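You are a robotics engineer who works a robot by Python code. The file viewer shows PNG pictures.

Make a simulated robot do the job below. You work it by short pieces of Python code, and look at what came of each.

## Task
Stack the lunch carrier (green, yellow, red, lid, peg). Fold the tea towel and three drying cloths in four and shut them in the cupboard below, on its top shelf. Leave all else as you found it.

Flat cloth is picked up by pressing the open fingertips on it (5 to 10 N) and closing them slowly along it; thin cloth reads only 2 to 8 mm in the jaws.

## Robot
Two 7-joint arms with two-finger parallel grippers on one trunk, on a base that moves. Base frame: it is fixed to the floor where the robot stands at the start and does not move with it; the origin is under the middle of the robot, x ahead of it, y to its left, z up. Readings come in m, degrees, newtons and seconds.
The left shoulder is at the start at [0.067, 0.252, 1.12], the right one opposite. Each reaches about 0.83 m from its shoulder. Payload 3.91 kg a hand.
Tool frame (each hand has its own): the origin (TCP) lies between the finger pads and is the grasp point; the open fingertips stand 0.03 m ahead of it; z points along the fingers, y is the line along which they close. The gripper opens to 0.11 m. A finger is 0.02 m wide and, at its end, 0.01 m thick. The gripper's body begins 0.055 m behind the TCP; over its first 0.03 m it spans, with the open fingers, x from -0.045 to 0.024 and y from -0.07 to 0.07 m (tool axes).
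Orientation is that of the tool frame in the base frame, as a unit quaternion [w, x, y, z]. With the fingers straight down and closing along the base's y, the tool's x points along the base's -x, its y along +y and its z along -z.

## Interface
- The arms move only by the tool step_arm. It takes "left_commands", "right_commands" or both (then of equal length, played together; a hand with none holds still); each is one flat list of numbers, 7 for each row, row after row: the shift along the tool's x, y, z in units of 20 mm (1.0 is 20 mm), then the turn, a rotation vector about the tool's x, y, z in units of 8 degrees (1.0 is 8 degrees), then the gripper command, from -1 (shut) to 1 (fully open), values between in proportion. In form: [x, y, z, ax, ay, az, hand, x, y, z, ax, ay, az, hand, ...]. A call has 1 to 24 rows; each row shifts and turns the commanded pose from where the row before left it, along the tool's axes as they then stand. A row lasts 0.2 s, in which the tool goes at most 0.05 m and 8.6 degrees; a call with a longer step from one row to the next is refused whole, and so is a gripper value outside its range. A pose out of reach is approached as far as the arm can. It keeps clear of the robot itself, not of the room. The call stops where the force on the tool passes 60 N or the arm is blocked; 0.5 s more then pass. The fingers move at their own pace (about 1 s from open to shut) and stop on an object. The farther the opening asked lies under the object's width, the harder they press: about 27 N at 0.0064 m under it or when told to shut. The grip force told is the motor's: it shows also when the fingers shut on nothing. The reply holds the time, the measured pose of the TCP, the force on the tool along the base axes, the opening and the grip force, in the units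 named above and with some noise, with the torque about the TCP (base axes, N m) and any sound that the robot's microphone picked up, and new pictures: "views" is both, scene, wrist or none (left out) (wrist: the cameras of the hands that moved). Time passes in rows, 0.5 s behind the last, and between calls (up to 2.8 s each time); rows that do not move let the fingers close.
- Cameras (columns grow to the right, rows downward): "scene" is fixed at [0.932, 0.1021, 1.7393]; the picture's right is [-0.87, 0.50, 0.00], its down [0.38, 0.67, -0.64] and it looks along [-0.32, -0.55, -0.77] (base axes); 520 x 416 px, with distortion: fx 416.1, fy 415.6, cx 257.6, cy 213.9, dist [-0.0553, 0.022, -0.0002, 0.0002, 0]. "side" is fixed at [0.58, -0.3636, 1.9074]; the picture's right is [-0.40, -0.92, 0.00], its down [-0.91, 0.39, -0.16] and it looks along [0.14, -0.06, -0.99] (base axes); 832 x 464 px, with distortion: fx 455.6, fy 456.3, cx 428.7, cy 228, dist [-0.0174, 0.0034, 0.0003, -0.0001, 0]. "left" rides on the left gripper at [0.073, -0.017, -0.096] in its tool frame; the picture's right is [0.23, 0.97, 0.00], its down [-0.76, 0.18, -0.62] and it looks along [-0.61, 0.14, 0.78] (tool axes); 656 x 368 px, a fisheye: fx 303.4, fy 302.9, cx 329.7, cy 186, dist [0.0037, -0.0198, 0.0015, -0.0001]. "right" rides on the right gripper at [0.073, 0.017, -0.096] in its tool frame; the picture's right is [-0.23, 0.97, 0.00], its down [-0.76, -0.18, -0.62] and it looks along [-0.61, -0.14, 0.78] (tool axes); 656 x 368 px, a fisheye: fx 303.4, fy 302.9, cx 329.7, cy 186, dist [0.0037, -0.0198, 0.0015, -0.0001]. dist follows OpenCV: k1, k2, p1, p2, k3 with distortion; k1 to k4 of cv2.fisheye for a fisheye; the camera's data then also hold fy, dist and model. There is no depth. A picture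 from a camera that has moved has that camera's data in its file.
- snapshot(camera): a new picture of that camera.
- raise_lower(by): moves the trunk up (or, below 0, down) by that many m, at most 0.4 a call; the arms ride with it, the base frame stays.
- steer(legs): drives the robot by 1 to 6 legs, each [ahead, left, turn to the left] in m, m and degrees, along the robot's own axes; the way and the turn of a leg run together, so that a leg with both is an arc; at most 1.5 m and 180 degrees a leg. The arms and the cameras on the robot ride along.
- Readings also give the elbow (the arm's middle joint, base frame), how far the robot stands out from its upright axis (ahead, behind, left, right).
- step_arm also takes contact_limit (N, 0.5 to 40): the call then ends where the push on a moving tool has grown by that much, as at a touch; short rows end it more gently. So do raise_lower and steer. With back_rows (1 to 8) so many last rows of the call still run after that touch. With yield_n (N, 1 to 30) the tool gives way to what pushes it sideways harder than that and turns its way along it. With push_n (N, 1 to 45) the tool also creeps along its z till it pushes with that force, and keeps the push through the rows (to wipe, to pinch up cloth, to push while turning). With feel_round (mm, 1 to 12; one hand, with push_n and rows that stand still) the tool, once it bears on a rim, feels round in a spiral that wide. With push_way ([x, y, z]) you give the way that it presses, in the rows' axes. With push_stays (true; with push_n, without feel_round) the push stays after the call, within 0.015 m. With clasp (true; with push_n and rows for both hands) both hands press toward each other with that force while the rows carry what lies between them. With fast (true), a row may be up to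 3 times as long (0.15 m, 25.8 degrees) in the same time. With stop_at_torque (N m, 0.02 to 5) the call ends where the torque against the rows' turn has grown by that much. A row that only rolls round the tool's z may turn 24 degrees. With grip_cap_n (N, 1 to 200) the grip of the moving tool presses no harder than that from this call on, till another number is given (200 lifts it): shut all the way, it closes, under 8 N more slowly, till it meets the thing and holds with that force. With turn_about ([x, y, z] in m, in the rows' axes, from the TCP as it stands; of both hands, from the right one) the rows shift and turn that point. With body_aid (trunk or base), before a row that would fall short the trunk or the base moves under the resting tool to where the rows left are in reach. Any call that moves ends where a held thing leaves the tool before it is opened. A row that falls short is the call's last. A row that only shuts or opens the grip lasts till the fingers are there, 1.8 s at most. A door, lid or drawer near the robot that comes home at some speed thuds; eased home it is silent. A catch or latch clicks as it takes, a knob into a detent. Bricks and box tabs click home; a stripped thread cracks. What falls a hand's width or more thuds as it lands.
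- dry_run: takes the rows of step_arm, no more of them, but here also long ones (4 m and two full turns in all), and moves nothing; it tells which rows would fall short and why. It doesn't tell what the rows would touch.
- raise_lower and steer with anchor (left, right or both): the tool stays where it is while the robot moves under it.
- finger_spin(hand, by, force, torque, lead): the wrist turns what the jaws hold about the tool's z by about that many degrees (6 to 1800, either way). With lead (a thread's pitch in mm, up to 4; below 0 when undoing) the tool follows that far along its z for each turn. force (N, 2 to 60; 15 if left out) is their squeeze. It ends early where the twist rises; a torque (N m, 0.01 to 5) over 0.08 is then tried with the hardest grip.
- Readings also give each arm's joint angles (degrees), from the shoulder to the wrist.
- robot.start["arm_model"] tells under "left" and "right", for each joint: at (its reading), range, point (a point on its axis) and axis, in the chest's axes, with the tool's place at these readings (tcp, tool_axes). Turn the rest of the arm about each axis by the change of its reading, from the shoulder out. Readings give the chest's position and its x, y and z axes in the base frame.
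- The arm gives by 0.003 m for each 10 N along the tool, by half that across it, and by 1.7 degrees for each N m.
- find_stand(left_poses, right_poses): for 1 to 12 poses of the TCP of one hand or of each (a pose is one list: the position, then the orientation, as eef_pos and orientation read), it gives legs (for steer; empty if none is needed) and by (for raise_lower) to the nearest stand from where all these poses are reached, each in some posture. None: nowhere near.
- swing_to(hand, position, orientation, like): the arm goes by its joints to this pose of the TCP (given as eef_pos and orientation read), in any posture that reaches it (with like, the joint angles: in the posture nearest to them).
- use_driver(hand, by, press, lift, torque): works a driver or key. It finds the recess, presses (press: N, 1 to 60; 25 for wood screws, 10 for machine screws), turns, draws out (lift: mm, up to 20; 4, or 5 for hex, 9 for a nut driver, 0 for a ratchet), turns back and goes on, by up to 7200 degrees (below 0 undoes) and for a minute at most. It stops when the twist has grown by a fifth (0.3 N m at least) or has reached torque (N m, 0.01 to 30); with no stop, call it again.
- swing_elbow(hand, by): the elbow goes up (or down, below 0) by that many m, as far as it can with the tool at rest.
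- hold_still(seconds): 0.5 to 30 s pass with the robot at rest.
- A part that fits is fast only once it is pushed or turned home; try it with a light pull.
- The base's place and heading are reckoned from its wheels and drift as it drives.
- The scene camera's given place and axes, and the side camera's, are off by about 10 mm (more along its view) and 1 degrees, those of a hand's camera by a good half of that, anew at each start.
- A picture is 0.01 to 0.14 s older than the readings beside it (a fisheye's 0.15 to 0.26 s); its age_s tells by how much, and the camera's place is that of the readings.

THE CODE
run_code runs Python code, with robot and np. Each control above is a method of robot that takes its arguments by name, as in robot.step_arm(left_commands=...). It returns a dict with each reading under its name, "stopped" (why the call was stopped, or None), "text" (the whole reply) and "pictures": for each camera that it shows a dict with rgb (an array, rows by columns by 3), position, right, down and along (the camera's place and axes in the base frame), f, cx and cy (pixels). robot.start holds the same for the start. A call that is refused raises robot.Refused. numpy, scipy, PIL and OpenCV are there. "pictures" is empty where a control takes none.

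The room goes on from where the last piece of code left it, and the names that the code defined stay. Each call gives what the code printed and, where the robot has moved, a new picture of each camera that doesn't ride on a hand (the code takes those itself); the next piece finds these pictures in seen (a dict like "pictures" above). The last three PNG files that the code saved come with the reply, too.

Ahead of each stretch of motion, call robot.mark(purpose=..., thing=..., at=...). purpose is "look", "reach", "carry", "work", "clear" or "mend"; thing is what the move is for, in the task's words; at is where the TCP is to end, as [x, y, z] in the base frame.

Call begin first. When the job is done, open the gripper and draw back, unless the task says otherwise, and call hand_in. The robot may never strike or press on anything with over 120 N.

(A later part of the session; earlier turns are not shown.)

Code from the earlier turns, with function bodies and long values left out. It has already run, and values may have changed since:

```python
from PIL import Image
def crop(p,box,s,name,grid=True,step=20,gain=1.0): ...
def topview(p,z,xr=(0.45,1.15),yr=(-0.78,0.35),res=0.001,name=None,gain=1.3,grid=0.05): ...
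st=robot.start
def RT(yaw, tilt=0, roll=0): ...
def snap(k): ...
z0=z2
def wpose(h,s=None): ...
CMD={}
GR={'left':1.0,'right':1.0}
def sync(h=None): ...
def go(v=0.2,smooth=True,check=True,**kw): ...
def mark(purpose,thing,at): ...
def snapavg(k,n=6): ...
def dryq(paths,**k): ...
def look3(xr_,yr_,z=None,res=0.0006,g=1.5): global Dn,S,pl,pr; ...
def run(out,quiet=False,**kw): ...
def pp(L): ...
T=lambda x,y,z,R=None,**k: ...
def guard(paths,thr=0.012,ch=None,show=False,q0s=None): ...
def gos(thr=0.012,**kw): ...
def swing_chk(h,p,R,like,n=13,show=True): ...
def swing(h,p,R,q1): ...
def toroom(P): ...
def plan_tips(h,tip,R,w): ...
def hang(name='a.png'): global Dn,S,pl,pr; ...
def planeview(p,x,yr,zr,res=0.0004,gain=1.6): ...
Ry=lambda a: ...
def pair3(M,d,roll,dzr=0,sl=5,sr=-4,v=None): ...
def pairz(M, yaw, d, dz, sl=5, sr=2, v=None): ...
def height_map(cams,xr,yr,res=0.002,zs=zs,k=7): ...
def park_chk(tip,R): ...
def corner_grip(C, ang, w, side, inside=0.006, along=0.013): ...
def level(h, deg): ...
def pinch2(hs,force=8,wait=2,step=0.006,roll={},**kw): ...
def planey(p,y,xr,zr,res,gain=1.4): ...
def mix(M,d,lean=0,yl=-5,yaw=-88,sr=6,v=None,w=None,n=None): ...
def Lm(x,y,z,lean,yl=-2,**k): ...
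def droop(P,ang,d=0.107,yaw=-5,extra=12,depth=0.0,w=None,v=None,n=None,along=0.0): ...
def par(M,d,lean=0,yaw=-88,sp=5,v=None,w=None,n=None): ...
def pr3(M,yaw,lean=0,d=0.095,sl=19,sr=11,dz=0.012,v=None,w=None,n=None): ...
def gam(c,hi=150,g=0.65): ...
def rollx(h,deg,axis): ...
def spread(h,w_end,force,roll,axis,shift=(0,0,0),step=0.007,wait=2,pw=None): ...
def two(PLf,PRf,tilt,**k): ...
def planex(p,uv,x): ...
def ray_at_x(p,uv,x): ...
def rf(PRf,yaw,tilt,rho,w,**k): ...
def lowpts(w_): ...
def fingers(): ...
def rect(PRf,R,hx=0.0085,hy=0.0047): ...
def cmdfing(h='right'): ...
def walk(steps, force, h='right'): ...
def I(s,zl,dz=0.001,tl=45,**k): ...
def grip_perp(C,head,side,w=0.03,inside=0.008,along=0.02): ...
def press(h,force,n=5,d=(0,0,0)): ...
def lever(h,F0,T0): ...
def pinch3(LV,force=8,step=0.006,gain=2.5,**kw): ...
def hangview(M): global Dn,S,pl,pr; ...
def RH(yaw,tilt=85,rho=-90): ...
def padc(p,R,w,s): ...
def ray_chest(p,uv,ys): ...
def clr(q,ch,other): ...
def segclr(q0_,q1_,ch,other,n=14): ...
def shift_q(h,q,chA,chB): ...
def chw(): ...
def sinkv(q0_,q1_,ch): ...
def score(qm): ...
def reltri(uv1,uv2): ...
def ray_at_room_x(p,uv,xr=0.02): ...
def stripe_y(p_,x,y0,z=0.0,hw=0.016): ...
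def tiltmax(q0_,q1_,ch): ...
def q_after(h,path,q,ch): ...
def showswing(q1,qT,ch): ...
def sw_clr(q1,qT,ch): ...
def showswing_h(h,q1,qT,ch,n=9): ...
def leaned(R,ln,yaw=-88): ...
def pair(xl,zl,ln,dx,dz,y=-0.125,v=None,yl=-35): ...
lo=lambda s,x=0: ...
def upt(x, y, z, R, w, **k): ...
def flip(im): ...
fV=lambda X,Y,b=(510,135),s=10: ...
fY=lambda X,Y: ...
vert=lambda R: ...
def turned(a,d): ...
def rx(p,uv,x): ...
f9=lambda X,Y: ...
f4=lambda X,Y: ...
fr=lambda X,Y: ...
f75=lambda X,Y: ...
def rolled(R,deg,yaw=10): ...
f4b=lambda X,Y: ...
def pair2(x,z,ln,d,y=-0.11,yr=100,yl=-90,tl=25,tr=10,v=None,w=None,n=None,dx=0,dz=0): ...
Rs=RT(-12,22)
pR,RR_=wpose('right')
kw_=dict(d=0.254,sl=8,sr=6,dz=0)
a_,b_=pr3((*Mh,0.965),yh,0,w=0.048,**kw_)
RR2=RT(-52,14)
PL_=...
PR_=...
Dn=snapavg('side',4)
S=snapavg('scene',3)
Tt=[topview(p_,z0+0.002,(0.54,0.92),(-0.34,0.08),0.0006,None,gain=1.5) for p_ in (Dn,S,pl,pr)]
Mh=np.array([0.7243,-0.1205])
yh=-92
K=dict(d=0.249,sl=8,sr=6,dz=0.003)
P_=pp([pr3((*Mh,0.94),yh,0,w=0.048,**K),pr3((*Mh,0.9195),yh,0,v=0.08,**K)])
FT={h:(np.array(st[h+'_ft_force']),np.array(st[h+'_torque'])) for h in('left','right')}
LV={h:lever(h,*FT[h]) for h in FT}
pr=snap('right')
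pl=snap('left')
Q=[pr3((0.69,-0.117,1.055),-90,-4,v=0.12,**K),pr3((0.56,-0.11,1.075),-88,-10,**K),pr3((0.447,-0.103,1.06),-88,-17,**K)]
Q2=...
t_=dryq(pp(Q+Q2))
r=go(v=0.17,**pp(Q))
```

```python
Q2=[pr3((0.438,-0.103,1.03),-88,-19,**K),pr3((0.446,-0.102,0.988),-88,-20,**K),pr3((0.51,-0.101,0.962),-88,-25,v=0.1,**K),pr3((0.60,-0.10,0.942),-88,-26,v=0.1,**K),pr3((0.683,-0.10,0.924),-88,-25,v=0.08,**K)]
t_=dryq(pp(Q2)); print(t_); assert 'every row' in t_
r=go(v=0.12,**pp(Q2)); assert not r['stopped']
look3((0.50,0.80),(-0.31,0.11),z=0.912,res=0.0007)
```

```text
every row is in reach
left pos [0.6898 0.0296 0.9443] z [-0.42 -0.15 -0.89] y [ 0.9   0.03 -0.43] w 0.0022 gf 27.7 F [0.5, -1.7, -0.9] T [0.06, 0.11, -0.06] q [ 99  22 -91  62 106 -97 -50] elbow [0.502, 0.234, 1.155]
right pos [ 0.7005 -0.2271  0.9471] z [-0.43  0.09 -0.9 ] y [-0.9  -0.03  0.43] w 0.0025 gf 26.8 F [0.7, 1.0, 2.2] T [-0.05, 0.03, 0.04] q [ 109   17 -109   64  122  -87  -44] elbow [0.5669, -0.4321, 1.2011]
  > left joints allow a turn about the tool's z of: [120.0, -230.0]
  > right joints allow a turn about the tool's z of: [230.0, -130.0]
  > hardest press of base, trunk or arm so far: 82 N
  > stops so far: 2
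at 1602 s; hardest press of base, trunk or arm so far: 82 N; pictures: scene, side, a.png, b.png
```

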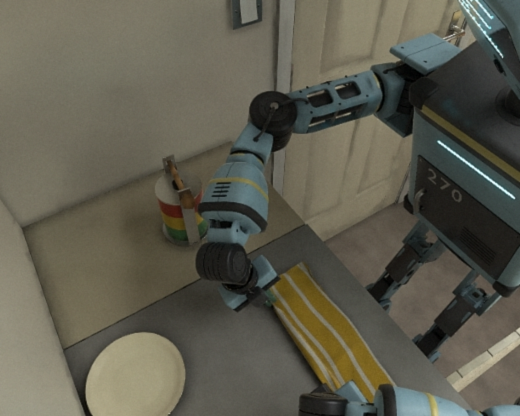

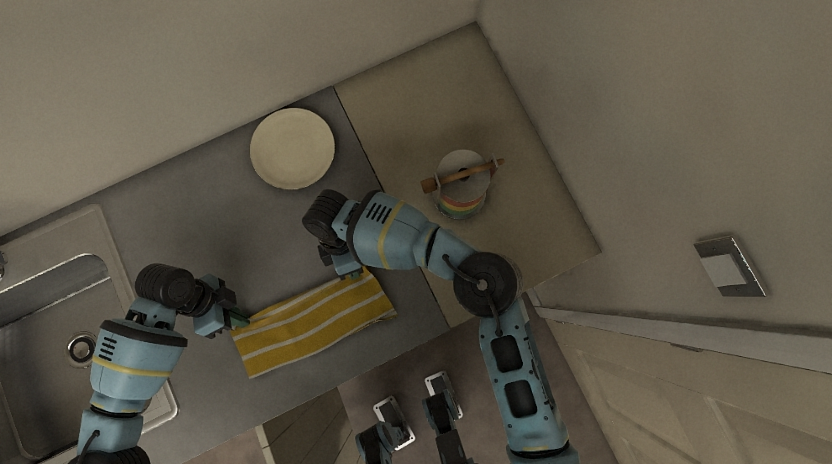

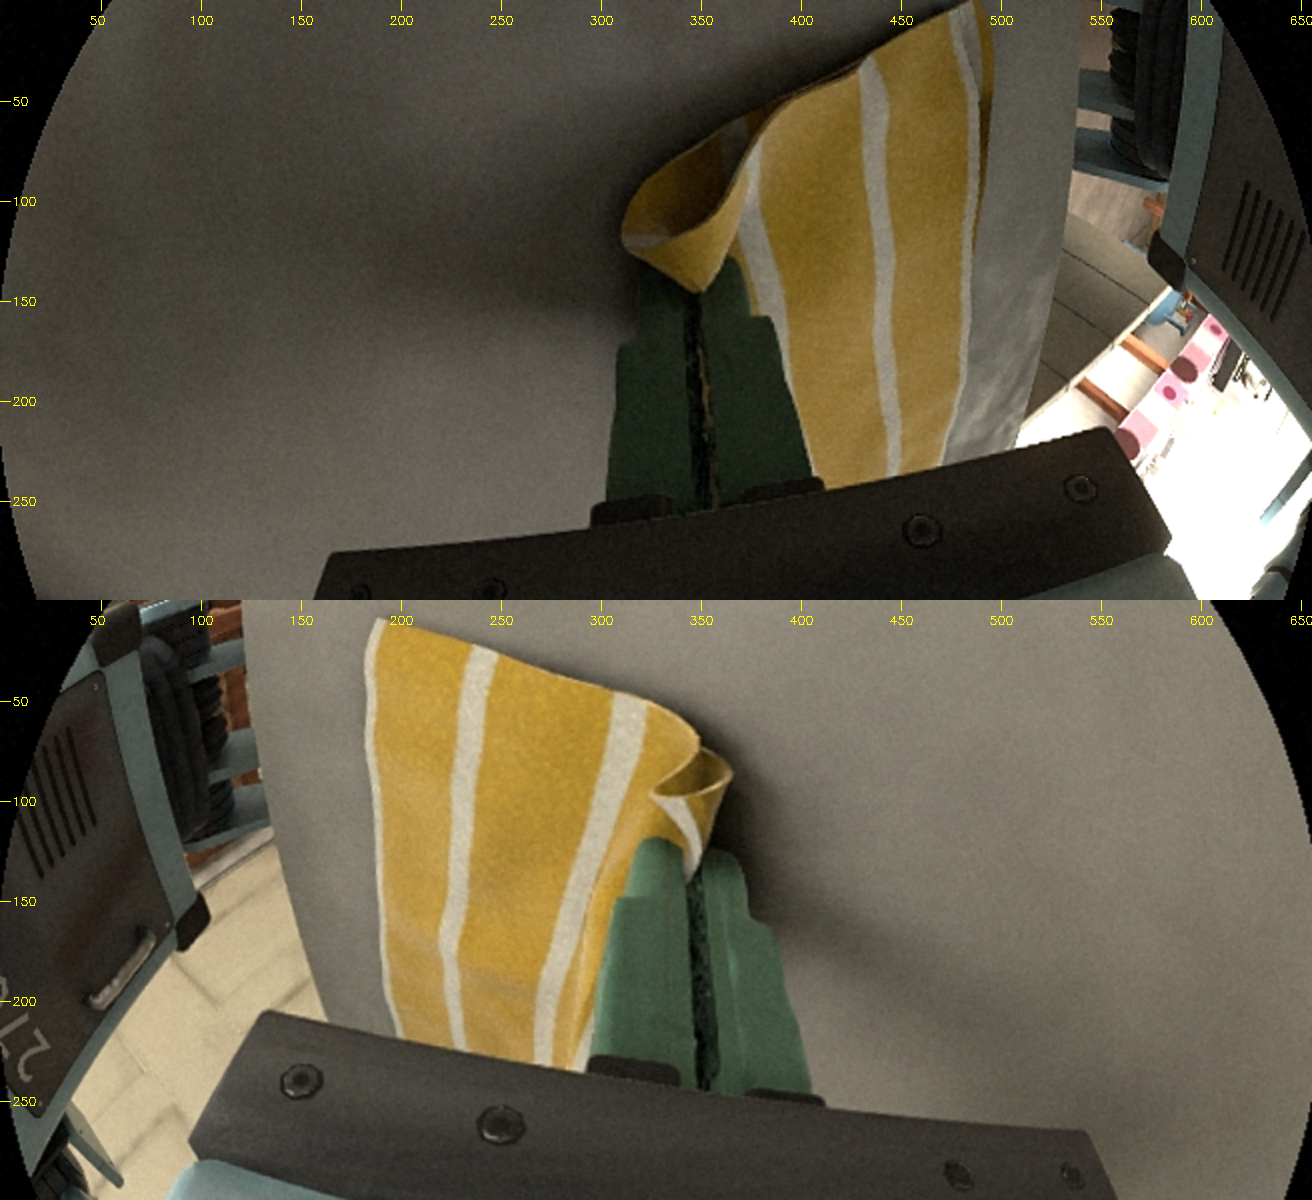

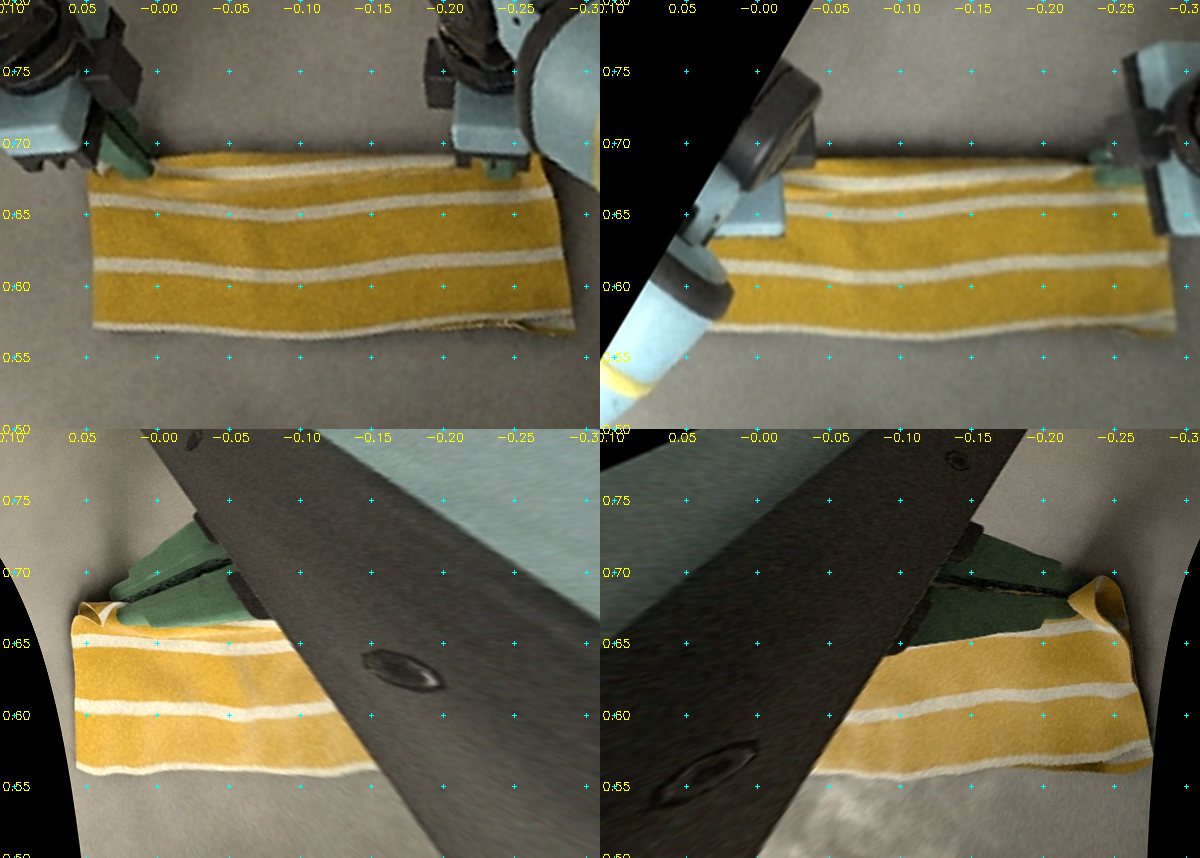

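```python
K0=dict(d=0.249,sl=8,sr=6,dz=0.003)
Q3=[pr3((0.687,-0.10,0.926),-88,-25,w=0.022,n=3,**K0),pr3((0.712,-0.10,0.924),-88,-22,w=0.022,v=0.06,**K0),pr3((0.722,-0.10,0.955),-86,-12,w=0.026,v=0.1,**K0)]
K2_=dict(d=0.087,sl=20,sr=11,dz=0.002)
Q4=[pr3((0.665,-0.10,0.985),-48,0,d=0.17,sl=14,sr=8,dz=0,w=0.05),pr3((0.632,-0.106,0.95),0,0,w=0.066,**K2_)]
t_=dryq(pp(Q3+Q4)); print(t_); assert 'every row' in t_; print(guard(pp(Q3+Q4),0.025,ch=chw()))
mark('clear','yellow drying cloth',(0.73,-0.10,0.985))
r=go(v=0.12,**pp(Q3)); assert not r['stopped']
Dn0=snap('side'); S0=snap('scene')
Image.fromarray(np.vstack([topview(p_,0.912,(0.52,0.76),(-0.31,0.11),0.0004,None,gain=1.5) for p_ in (Dn0,S0)])).save('c.png')
mark('reach','yellow drying cloth',(0.632,-0.106,0.945))
r=go(v=0.18,**pp(Q4)); assert not r['stopped']
look3((0.50,0.80),(-0.31,0.11),z=0.912,res=0.0007)
```

```text
every row is in reach
(np.float64(0.04893924316229829), 'right0peg7')
left pos [0.7183 0.0297 0.9772] z [-0.2  -0.16 -0.97] y [ 0.97  0.07 -0.21] w 0.0262 gf 0.1 F [0.3, -1.2, -0.8] T [0.1, 0.08, -0.04] q [104  25 -90  70 101 -89 -46] elbow [0.4971, 0.2532, 1.1809]
right pos [ 0.738  -0.2267  0.9798] z [-0.22  0.09 -0.97] y [-0.98 -0.06  0.21] w 0.0251 gf 0.0 F [0.0, 0.0, 0.6] T [-0.01, -0.01, 0.01] q [ 114   18 -108   67  114  -82  -44] elbow [0.565, -0.4388, 1.2281]
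  > left joints allow a turn about the tool's z of: [120.0, -220.0]
  > right joints allow a turn about the tool's z of: [230.0, -130.0]
  > hardest press of base, trunk or arm so far: 82 N
  > stops so far: 2
left pos [ 0.5777 -0.1046  0.9727] z [ 0.34  0.   -0.94] y [-0.  1.  0.] w 0.0662 gf 0.1 F [0.6, -0.4, 0.3] T [0.04, 0.08, 0.03] q [104  20 -96 119  63 -88  97] elbow [0.5102, 0.2222, 1.1751]
right pos [ 0.6817 -0.106   0.9745] z [-0.19 -0.01 -0.98] y [-0.   -1.    0.01] w 0.0671 gf 0.1 F [0.0, -0.8, 0.4] T [0.1, 0.0, -0.01] q [ 111    3 -102   66  107  -85 -115] elbow [0.5679, -0.351, 1.2141]
  > left joints allow a turn about the tool's z of: [280.0, -90.0]
  > right joints allow a turn about the tool's z of: [300.0, -50.0]
  > hardest press of base, trunk or arm so far: 82 N
  > stops so far: 2
at 1608 s; hardest press of base, trunk or arm so far: 82 N; pictures: scene, side, c.png, a.png, b.png
```

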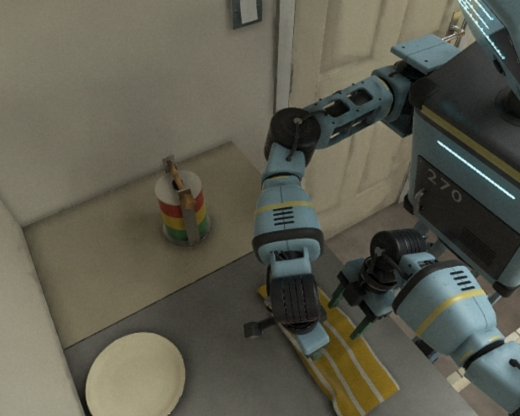

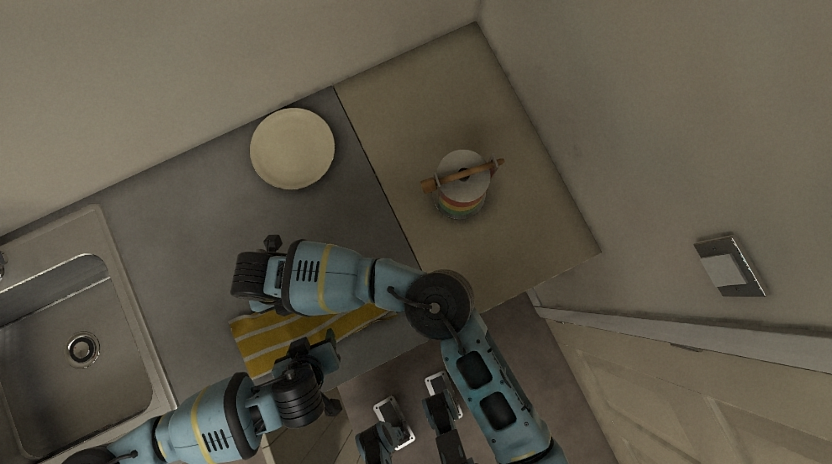

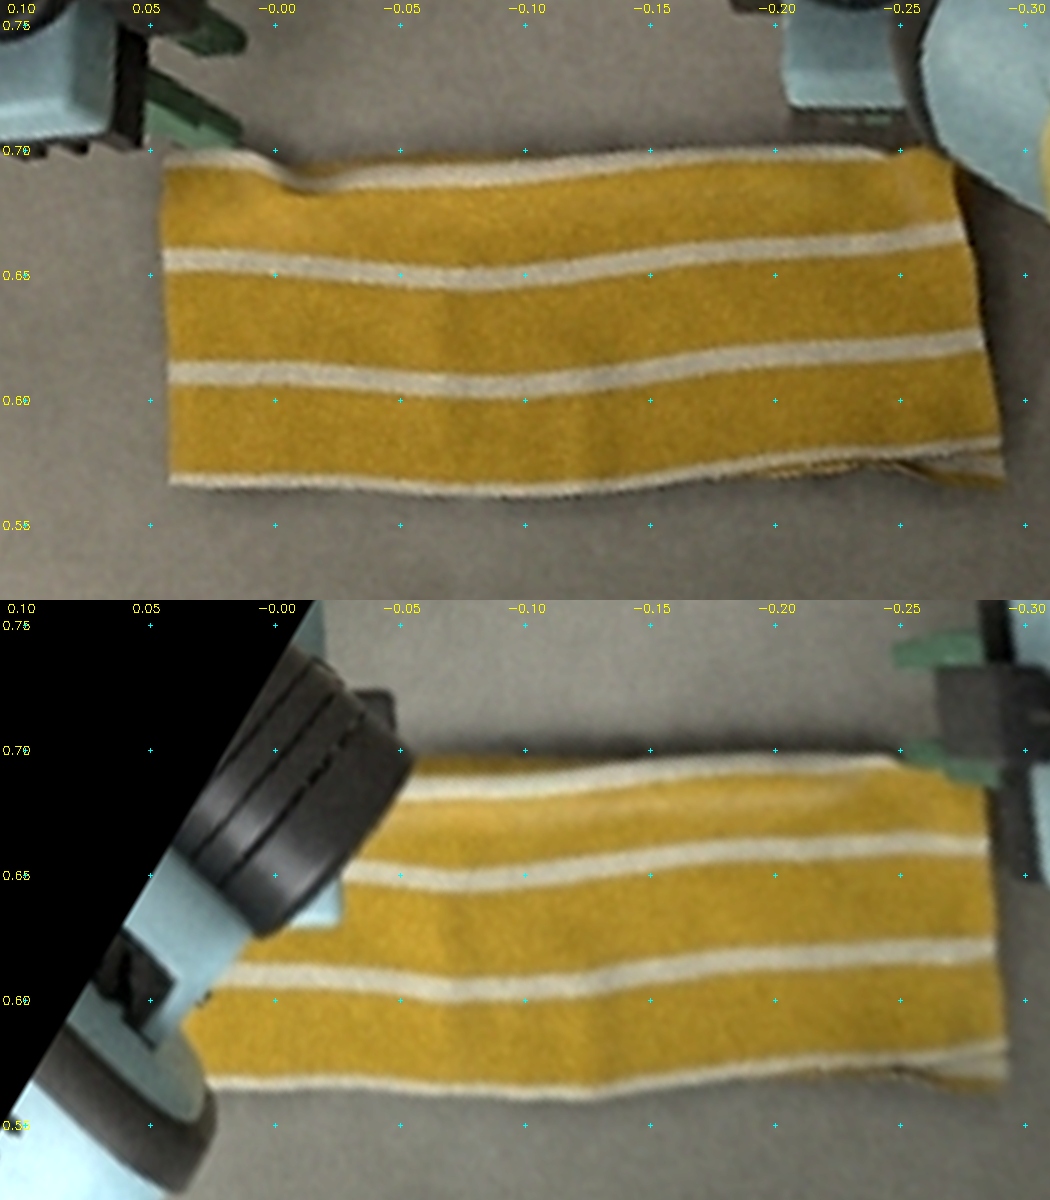

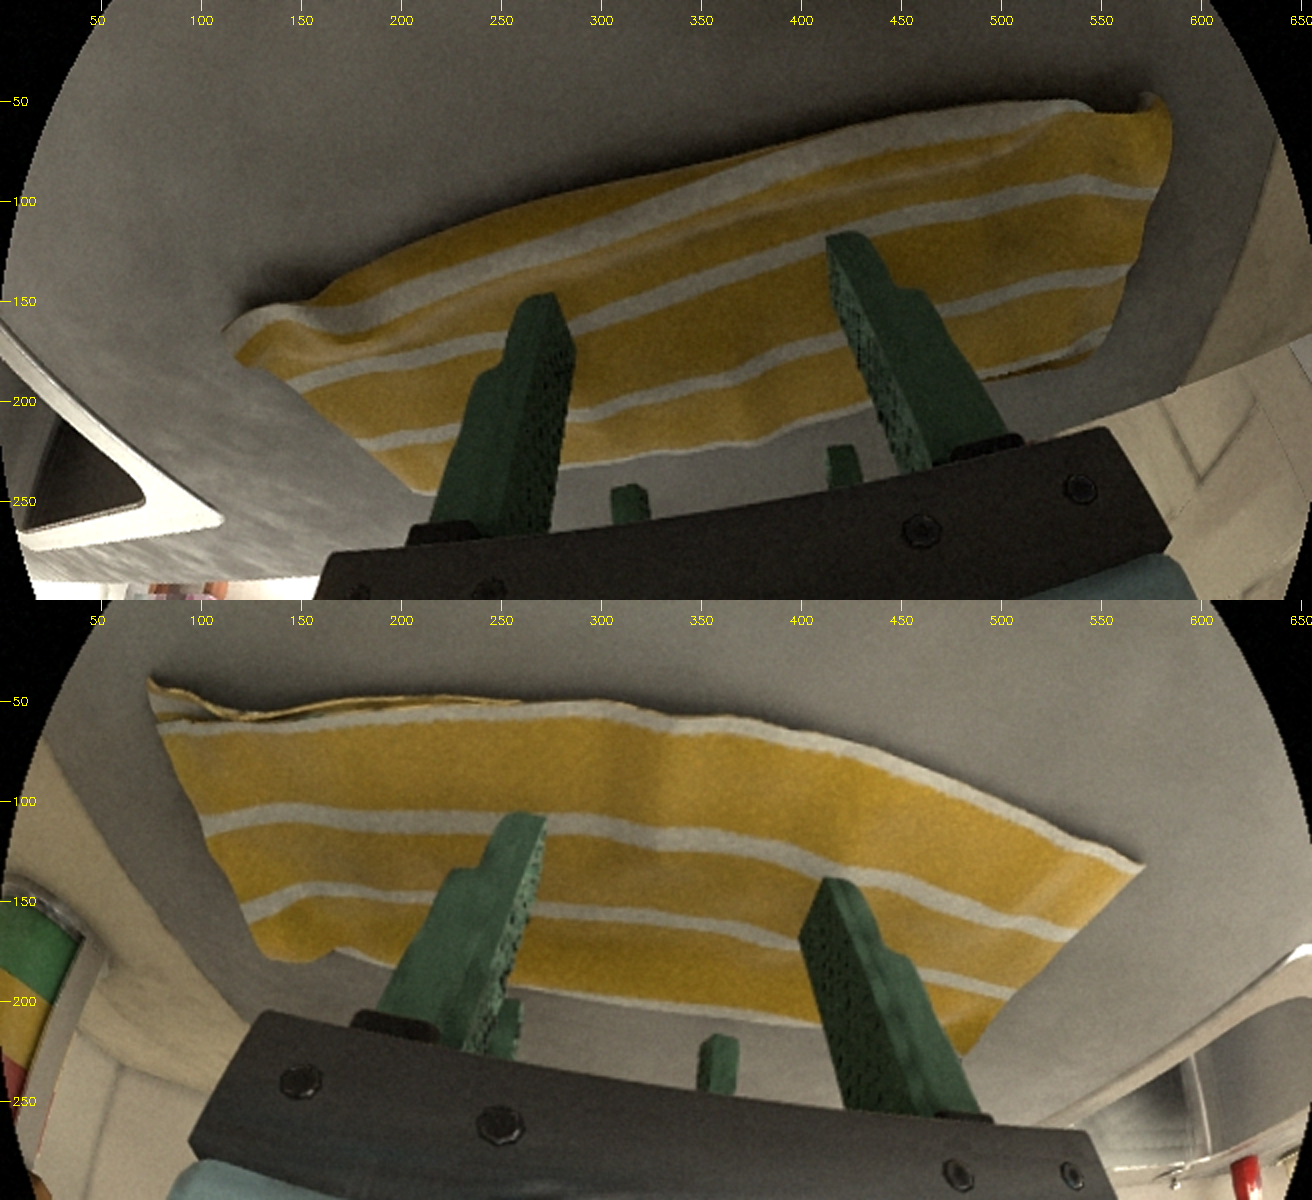

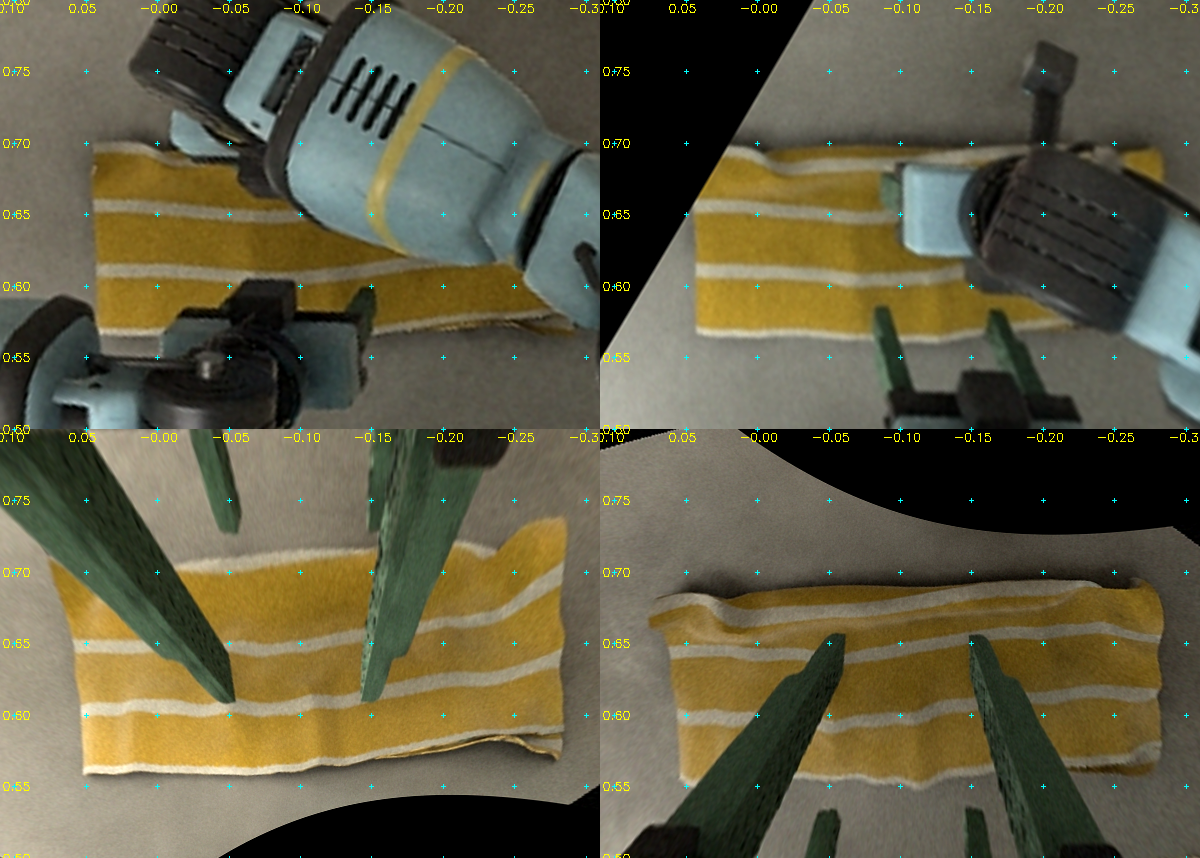

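```python
RL2=RT(2.5,20); RR2=RT(182.5,11)
r=gos(left=[T(0.589,-0.1115,0.9195,RL2,w=0.066)],right=[T(0.670,-0.1075,0.9215,RR2,w=0.066)],v=0.07)
FT={h:(np.array(st[h+'_ft_force']),np.array(st[h+'_torque'])) for h in('left','right')}
r=run({h:[(*CMD[h],GR[h])]*7 for h in('left','right')},push_n=8)
LV={h:lever(h,*FT[h]) for h in FT}
r=pinch3(LV,9,step=0.0066)
pa=snap('left'); pb=snap('right'); sync()
mark('work','yellow drying cloth',(0.645,-0.12,0.955))
pl_,Rl_=wpose('left'); tl_=pl_+0.03*Rl_[:,2]; pr_,Rr_=wpose('right'); tr_=pr_+0.03*Rr_[:,2]; print(tl_,tr_)
r=gos(left=[T(*(tl_+[0,0,0.002]),RL2,n=2),T(*(tl_+[0,0,0.035]),RL2)],right=[T(*(tr_+[0,0,0.002]),RR2,n=2),T(*(tr_+[0,0,0.035]),RR2)],v=0.06)
pr=snap('right'); pl=snap('left')
Image.fromarray(np.vstack([crop(p_,(60,20,640,220),2.2,None,step=50,gain=1.3) for p_ in (pa,pl,pr)])).save('a.png')
```

```text
clearance 0.080 left0counter13
left pos [ 0.5776 -0.1106  0.9439] z [ 0.34  0.01 -0.94] y [-0.04  1.   -0.  ] w 0.0662 gf 0.0 F [1.5, 0.4, 2.8] T [-0.04, 0.11, 0.01] q [100  18 -98 117  59 -88 100] elbow [0.51, 0.2121, 1.1559]
right pos [ 0.6763 -0.1074  0.9458] z [-0.19 -0.01 -0.98] y [ 0.04 -1.    0.01] w 0.0659 gf 0.2 F [0.3, -1.1, 0.9] T [0.14, 0.03, -0.01] q [ 108    3 -103   66  105  -83 -117] elbow [0.5671, -0.3509, 1.1971]
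  > left joints allow a turn about the tool's z of: [290.0, -100.0]
  > right joints allow a turn about the tool's z of: [300.0, -50.0]
  > hardest press of base, trunk or arm so far: 82 N
  > stops so far: 2
left pos [ 0.5781 -0.1109  0.9436] z [ 0.34  0.01 -0.94] y [-0.04  1.   -0.  ] w 0.0662 gf 0.1 F [0.3, 1.0, 8.5] T [-0.03, 0.19, 0.02] q [100  18 -98 117  59 -87  99] elbow [0.51, 0.2121, 1.1559]
right pos [ 0.676  -0.1074  0.9451] z [-0.19 -0.01 -0.98] y [ 0.04 -1.    0.  ] w 0.0658 gf 0.1 F [0.2, -1.8, 7.8] T [0.17, -0.01, 0.0] q [ 108    3 -103   66  105  -83 -117] elbow [0.5669, -0.3521, 1.196]
  > left_mean force: [0.57, 0.63, 7.18]
  > right_mean force: [0.79, -0.91, 6.92]
  > left joints allow a turn about the tool's z of: [290.0, -100.0]
  > right joints allow a turn about the tool's z of: [300.0, -50.0]
  > hardest press of base, trunk or arm so far: 82 N
  > stops so far: 2
left dF [-1.2  0.6  5.7] dT [0.01 0.08 0.01] lever along +y -0.0014 of 0.0381 tip z 0.9154
right dF [-0.1 -0.7  6.9] dT [ 0.03 -0.04  0.01] lever along +y -0.0075 of 0.0379 tip z 0.9157
left pos [ 0.5791 -0.111   0.9437] z [ 0.34  0.01 -0.94] y [-0.04  1.   -0.  ] w 0.0074 gf 10.1 F [1.1, -0.4, 8.2] T [0.01, 0.08, 0.02] q [100  18 -97 117  58 -88  99] elbow [0.51, 0.2129, 1.1531]
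right pos [ 0.6746 -0.1072  0.9449] z [-0.2  -0.01 -0.98] y [ 0.04 -1.   -0.  ] w 0.0057 gf 5.3 F [-0.4, -1.2, 10.5] T [0.01, 0.05, -0.01] q [ 107    3 -102   66  104  -83 -117] elbow [0.567, -0.353, 1.192]
  > left_mean force: [1.22, 0.12, 9.88]
  > right_mean force: [0.03, -0.46, 9.12]
  > left joints allow a turn about the tool's z of: [290.0, -100.0]
  > right joints allow a turn about the tool's z of: [300.0, -50.0]
  > hardest press of base, trunk or arm so far: 82 N
  > stops so far: 2
[ 0.5894 -0.1107  0.9155] [ 0.6687 -0.1073  0.9155]
clearance 0.076 left0counter13
left pos [ 0.5798 -0.111   0.9754] z [ 0.33  0.02 -0.94] y [-0.04  1.    0.  ] w 0.0048 gf 27.0 F [0.6, -0.4, 0.1] T [0.04, 0.05, 0.03] q [102  18 -94 118  63 -91  98] elbow [0.5121, 0.212, 1.17]
right pos [ 0.675  -0.1078  0.9757] z [-0.19 -0.01 -0.98] y [ 0.04 -1.    0.  ] w 0.0035 gf 27.0 F [0.1, -0.4, 0.4] T [0.06, 0.06, 0.0] q [ 110    4 -100   68  105  -86 -115] elbow [0.568, -0.3569, 1.2079]
  > left joints allow a turn about the tool's z of: [280.0, -90.0]
  > right joints allow a turn about the tool's z of: [310.0, -50.0]
  > hardest press of base, trunk or arm so far: 82 N
  > stops so far: 2
at 1626 s; hardest press of base, trunk or arm so far: 82 N; pictures: scene, side, a.png
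```

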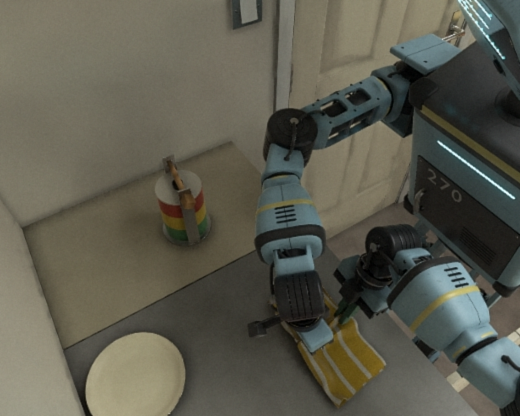

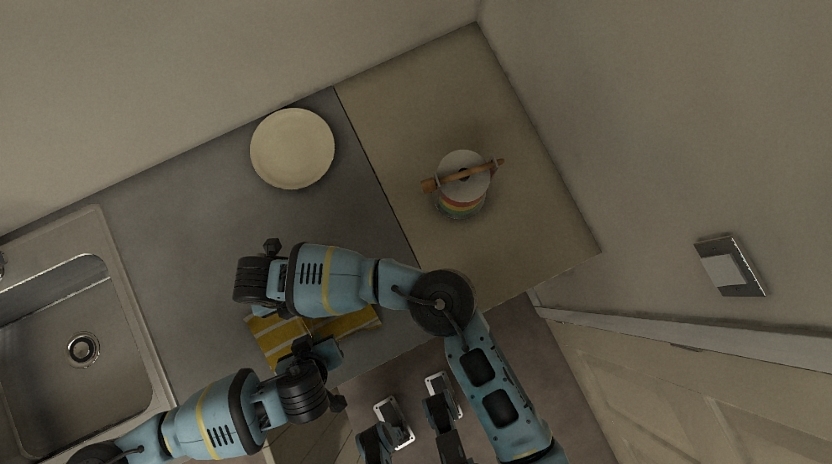

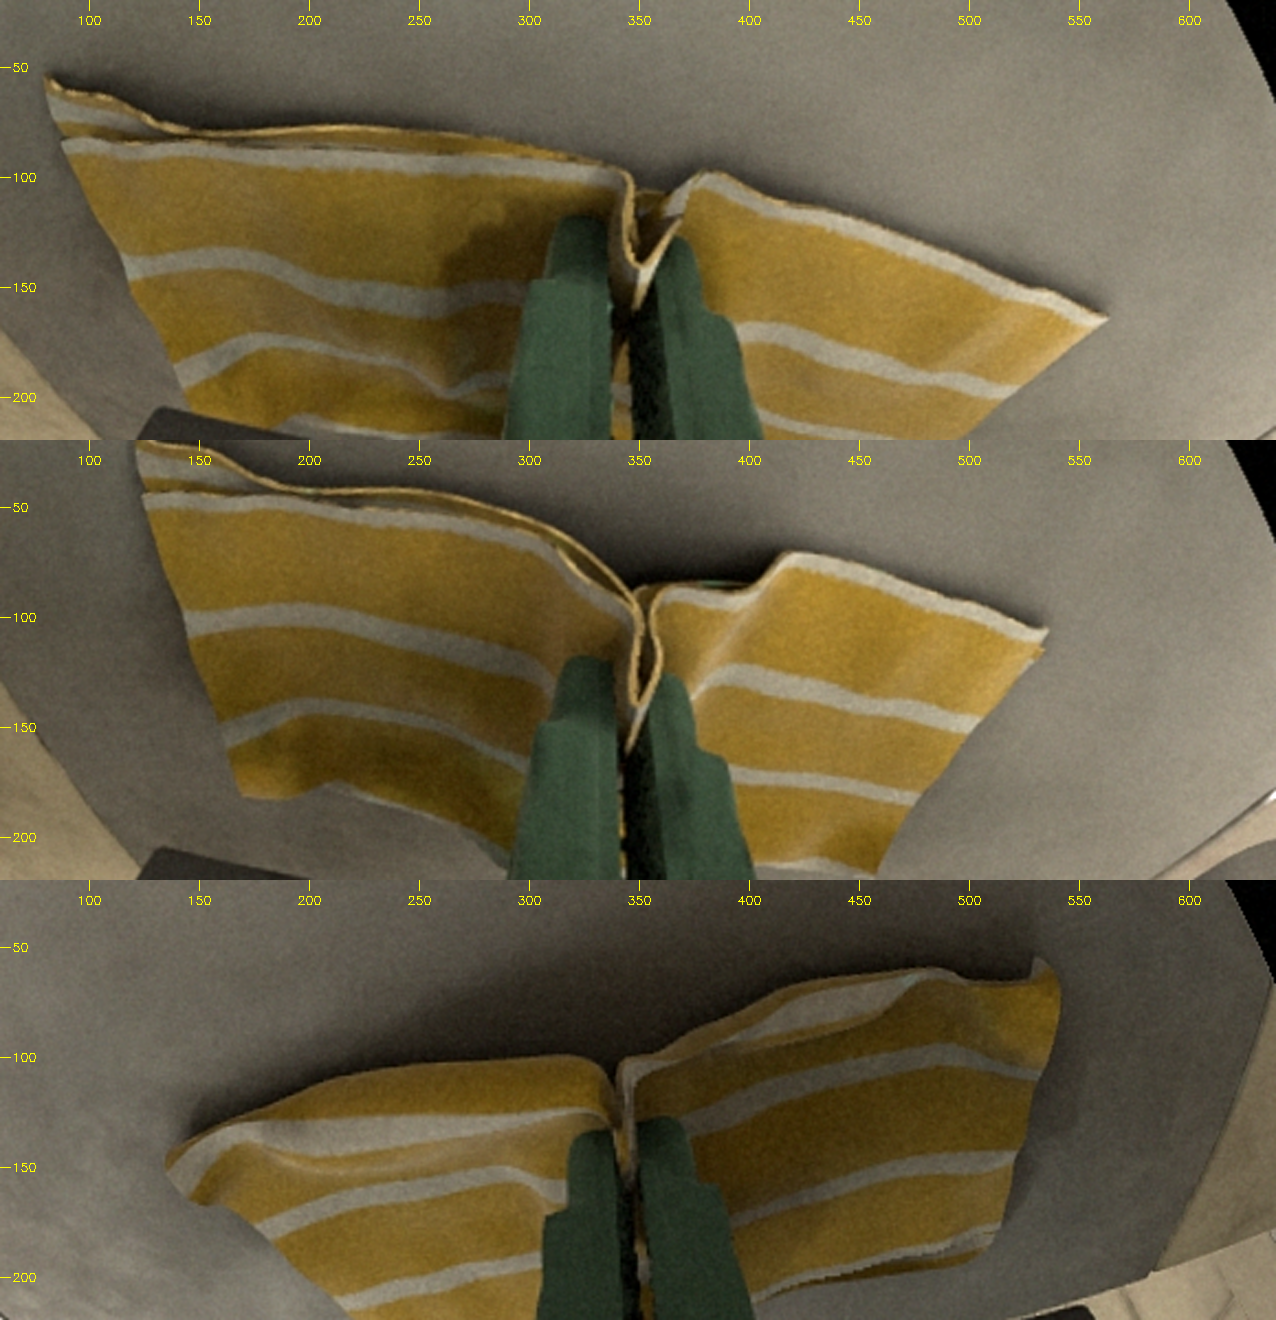

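```python
K=dict(d=0.078,sl=20,sr=11,dz=0.002)
P1=[pr3((0.629,-0.109,1.06),2,0,v=0.11,**K),pr3((0.555,-0.114,1.088),-45,-6,**K),pr3((0.444,-0.12,1.078),-88,-17,**K)]
P2=[pr3((0.444,-0.12,0.99),-88,-21,**K),pr3((0.50,-0.12,0.955),-88,-27,v=0.09,**K),pr3((0.545,-0.12,0.937),-88,-30,v=0.08,**K),pr3((0.578,-0.12,0.925),-88,-30,v=0.06,**K)]
t_=dryq(pp(P1+P2)); print(t_); assert 'every row' in t_; print(guard(pp(P1+P2),0.03,ch=chw()))
r=go(v=0.15,**pp(P1)); assert not r['stopped']
hangview((0.45,-0.12,1.0))
```

```text
every row is in reach
(np.float64(0.05060834790275696), 'left6counter13')
left pos [ 0.4526 -0.0701  1.101 ] z [-0.27 -0.35 -0.9 ] y [ 0.95  0.03 -0.3 ] w 0.0046 gf 27.5 F [0.6, -1.5, -1.4] T [0.09, 0.11, -0.01] q [100  36 -68 130 112 -86   6] elbow [0.465, 0.3068, 1.1771]
right pos [ 0.4555 -0.1644  1.1027] z [-0.29  0.18 -0.94] y [-0.96 -0.04  0.29] w 0.0034 gf 26.9 F [0.3, 0.3, 1.0] T [-0.01, 0.0, 0.06] q [ 134   25 -101  124  126  -66    3] elbow [0.5291, -0.4822, 1.3369]
  > left joints allow a turn about the tool's z of: [180.0, -210.0]
  > right joints allow a turn about the tool's z of: [200.0, -190.0]
  > hardest press of base, trunk or arm so far: 82 N
  > stops so far: 2
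at 1631 s; hardest press of base, trunk or arm so far: 82 N; pictures: scene, side, a.png, b.png
```

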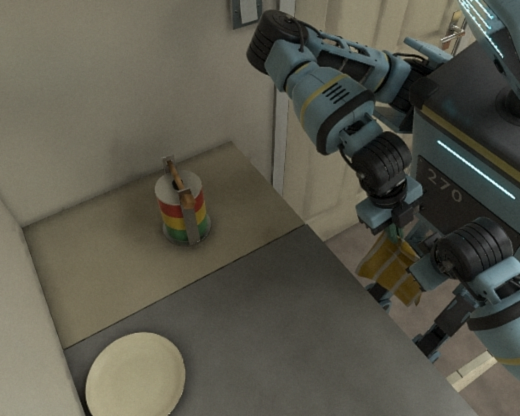

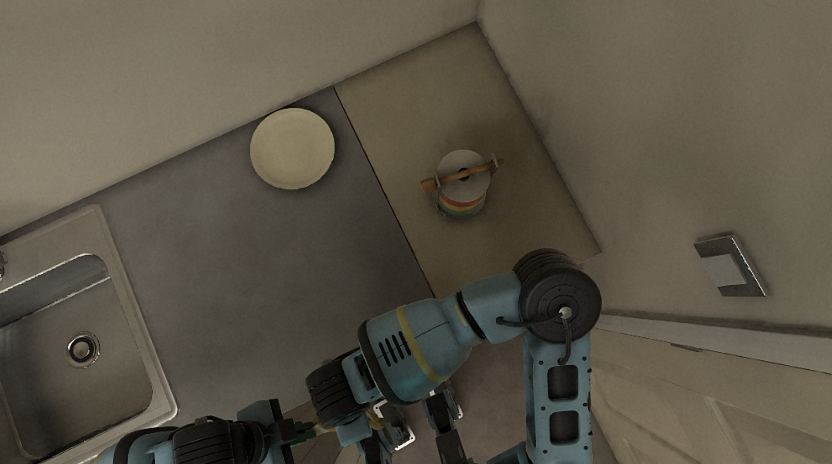

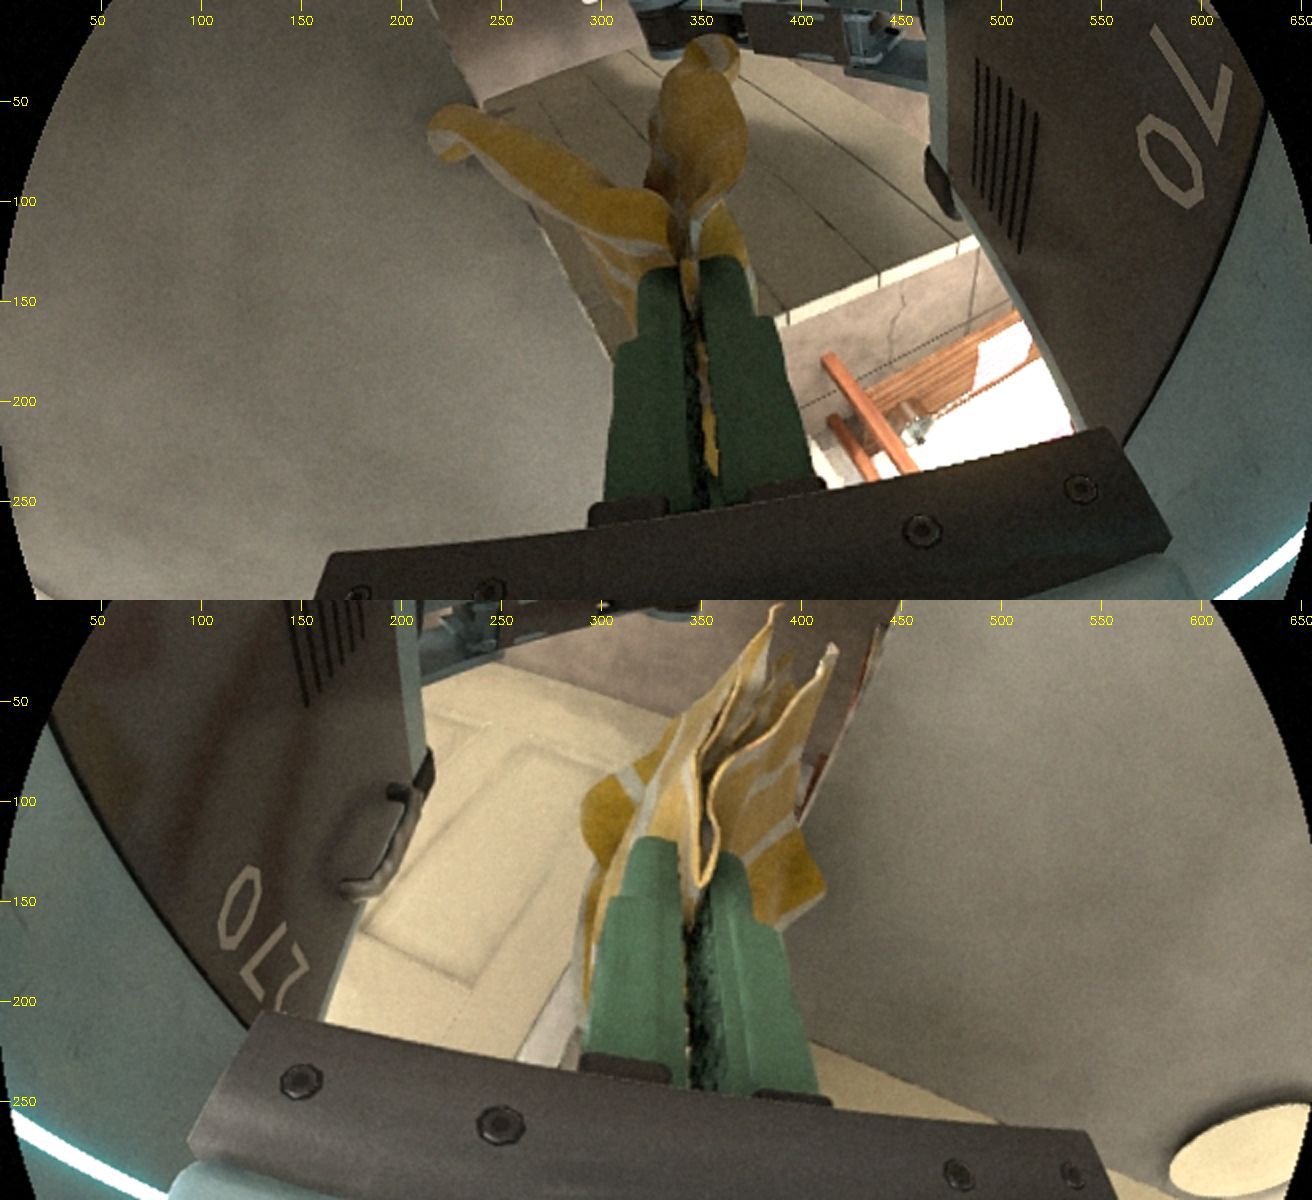

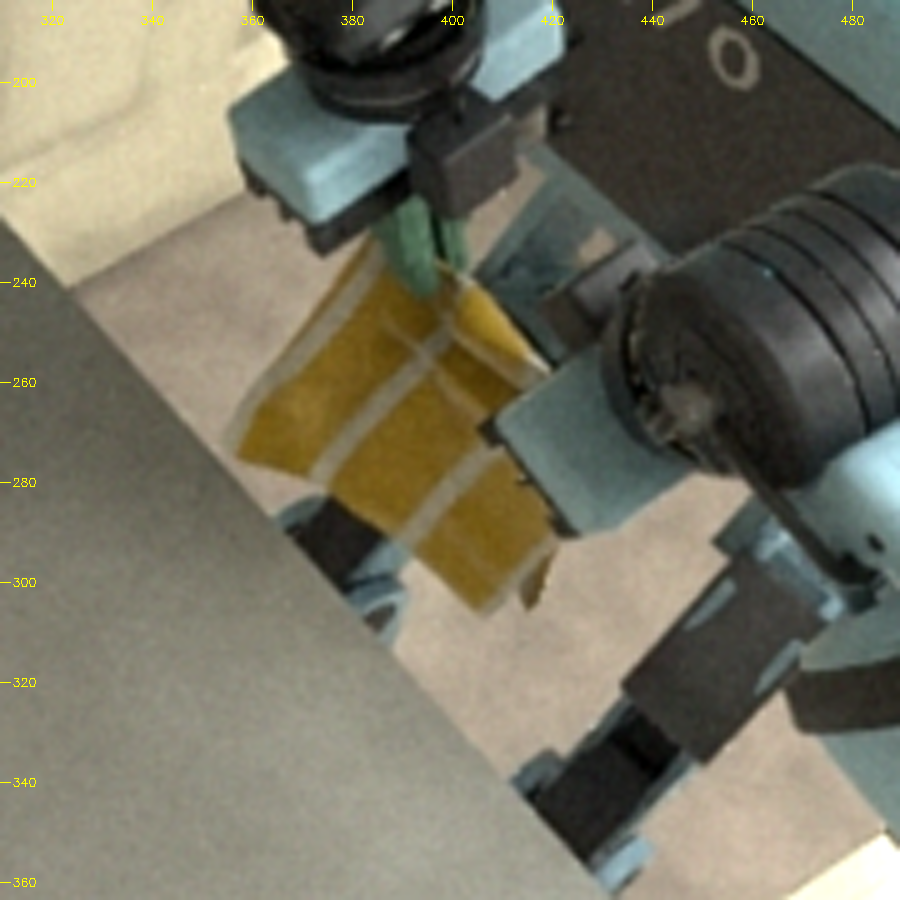

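```python
K=dict(d=0.0775,sl=20,sr=11,dz=0.002)
P2=[pr3((0.418,-0.12,1.062),-88,-19,**K),pr3((0.424,-0.12,1.015),-88,-20,**K),pr3((0.445,-0.12,0.985),-88,-22,**K),pr3((0.50,-0.12,0.955),-88,-27,v=0.09,**K),pr3((0.545,-0.12,0.937),-88,-30,v=0.08,**K),pr3((0.578,-0.12,0.927),-88,-30,v=0.06,**K)]
t_=dryq(pp(P2)); print(t_); assert 'every row' in t_
r=gos(**pp(P2),v=0.12,thr=0.03)
look3((0.40,0.68),(-0.28,0.06),z=0.910,res=0.0006)
```

```text
every row is in reach
clearance 0.053 left5counter13
left pos [ 0.59   -0.0706  0.9467] z [-0.46 -0.35 -0.81] y [ 0.86  0.03 -0.5 ] w 0.0046 gf 27.0 F [0.7, -1.6, -1.8] T [0.04, 0.19, -0.07] q [ 87  26 -78  89 106 -90 -26] elbow [0.4781, 0.255, 1.0969]
right pos [ 0.5951 -0.1642  0.9499] z [-0.5   0.17 -0.85] y [-0.87 -0.03  0.5 ] w 0.0035 gf 27.5 F [-0.3, 1.0, 6.3] T [-0.15, 0.09, 0.08] q [ 111   19 -110   86  127  -74  -28] elbow [0.566, -0.443, 1.2102]
  > left joints allow a turn about the tool's z of: [140.0, -230.0]
  > right joints allow a turn about the tool's z of: [220.0, -150.0]
  > hardest press of base, trunk or arm so far: 82 N
  > stops so far: 2
at 1636 s; hardest press of base, trunk or arm so far: 82 N; pictures: scene, side, a.png, b.png
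```

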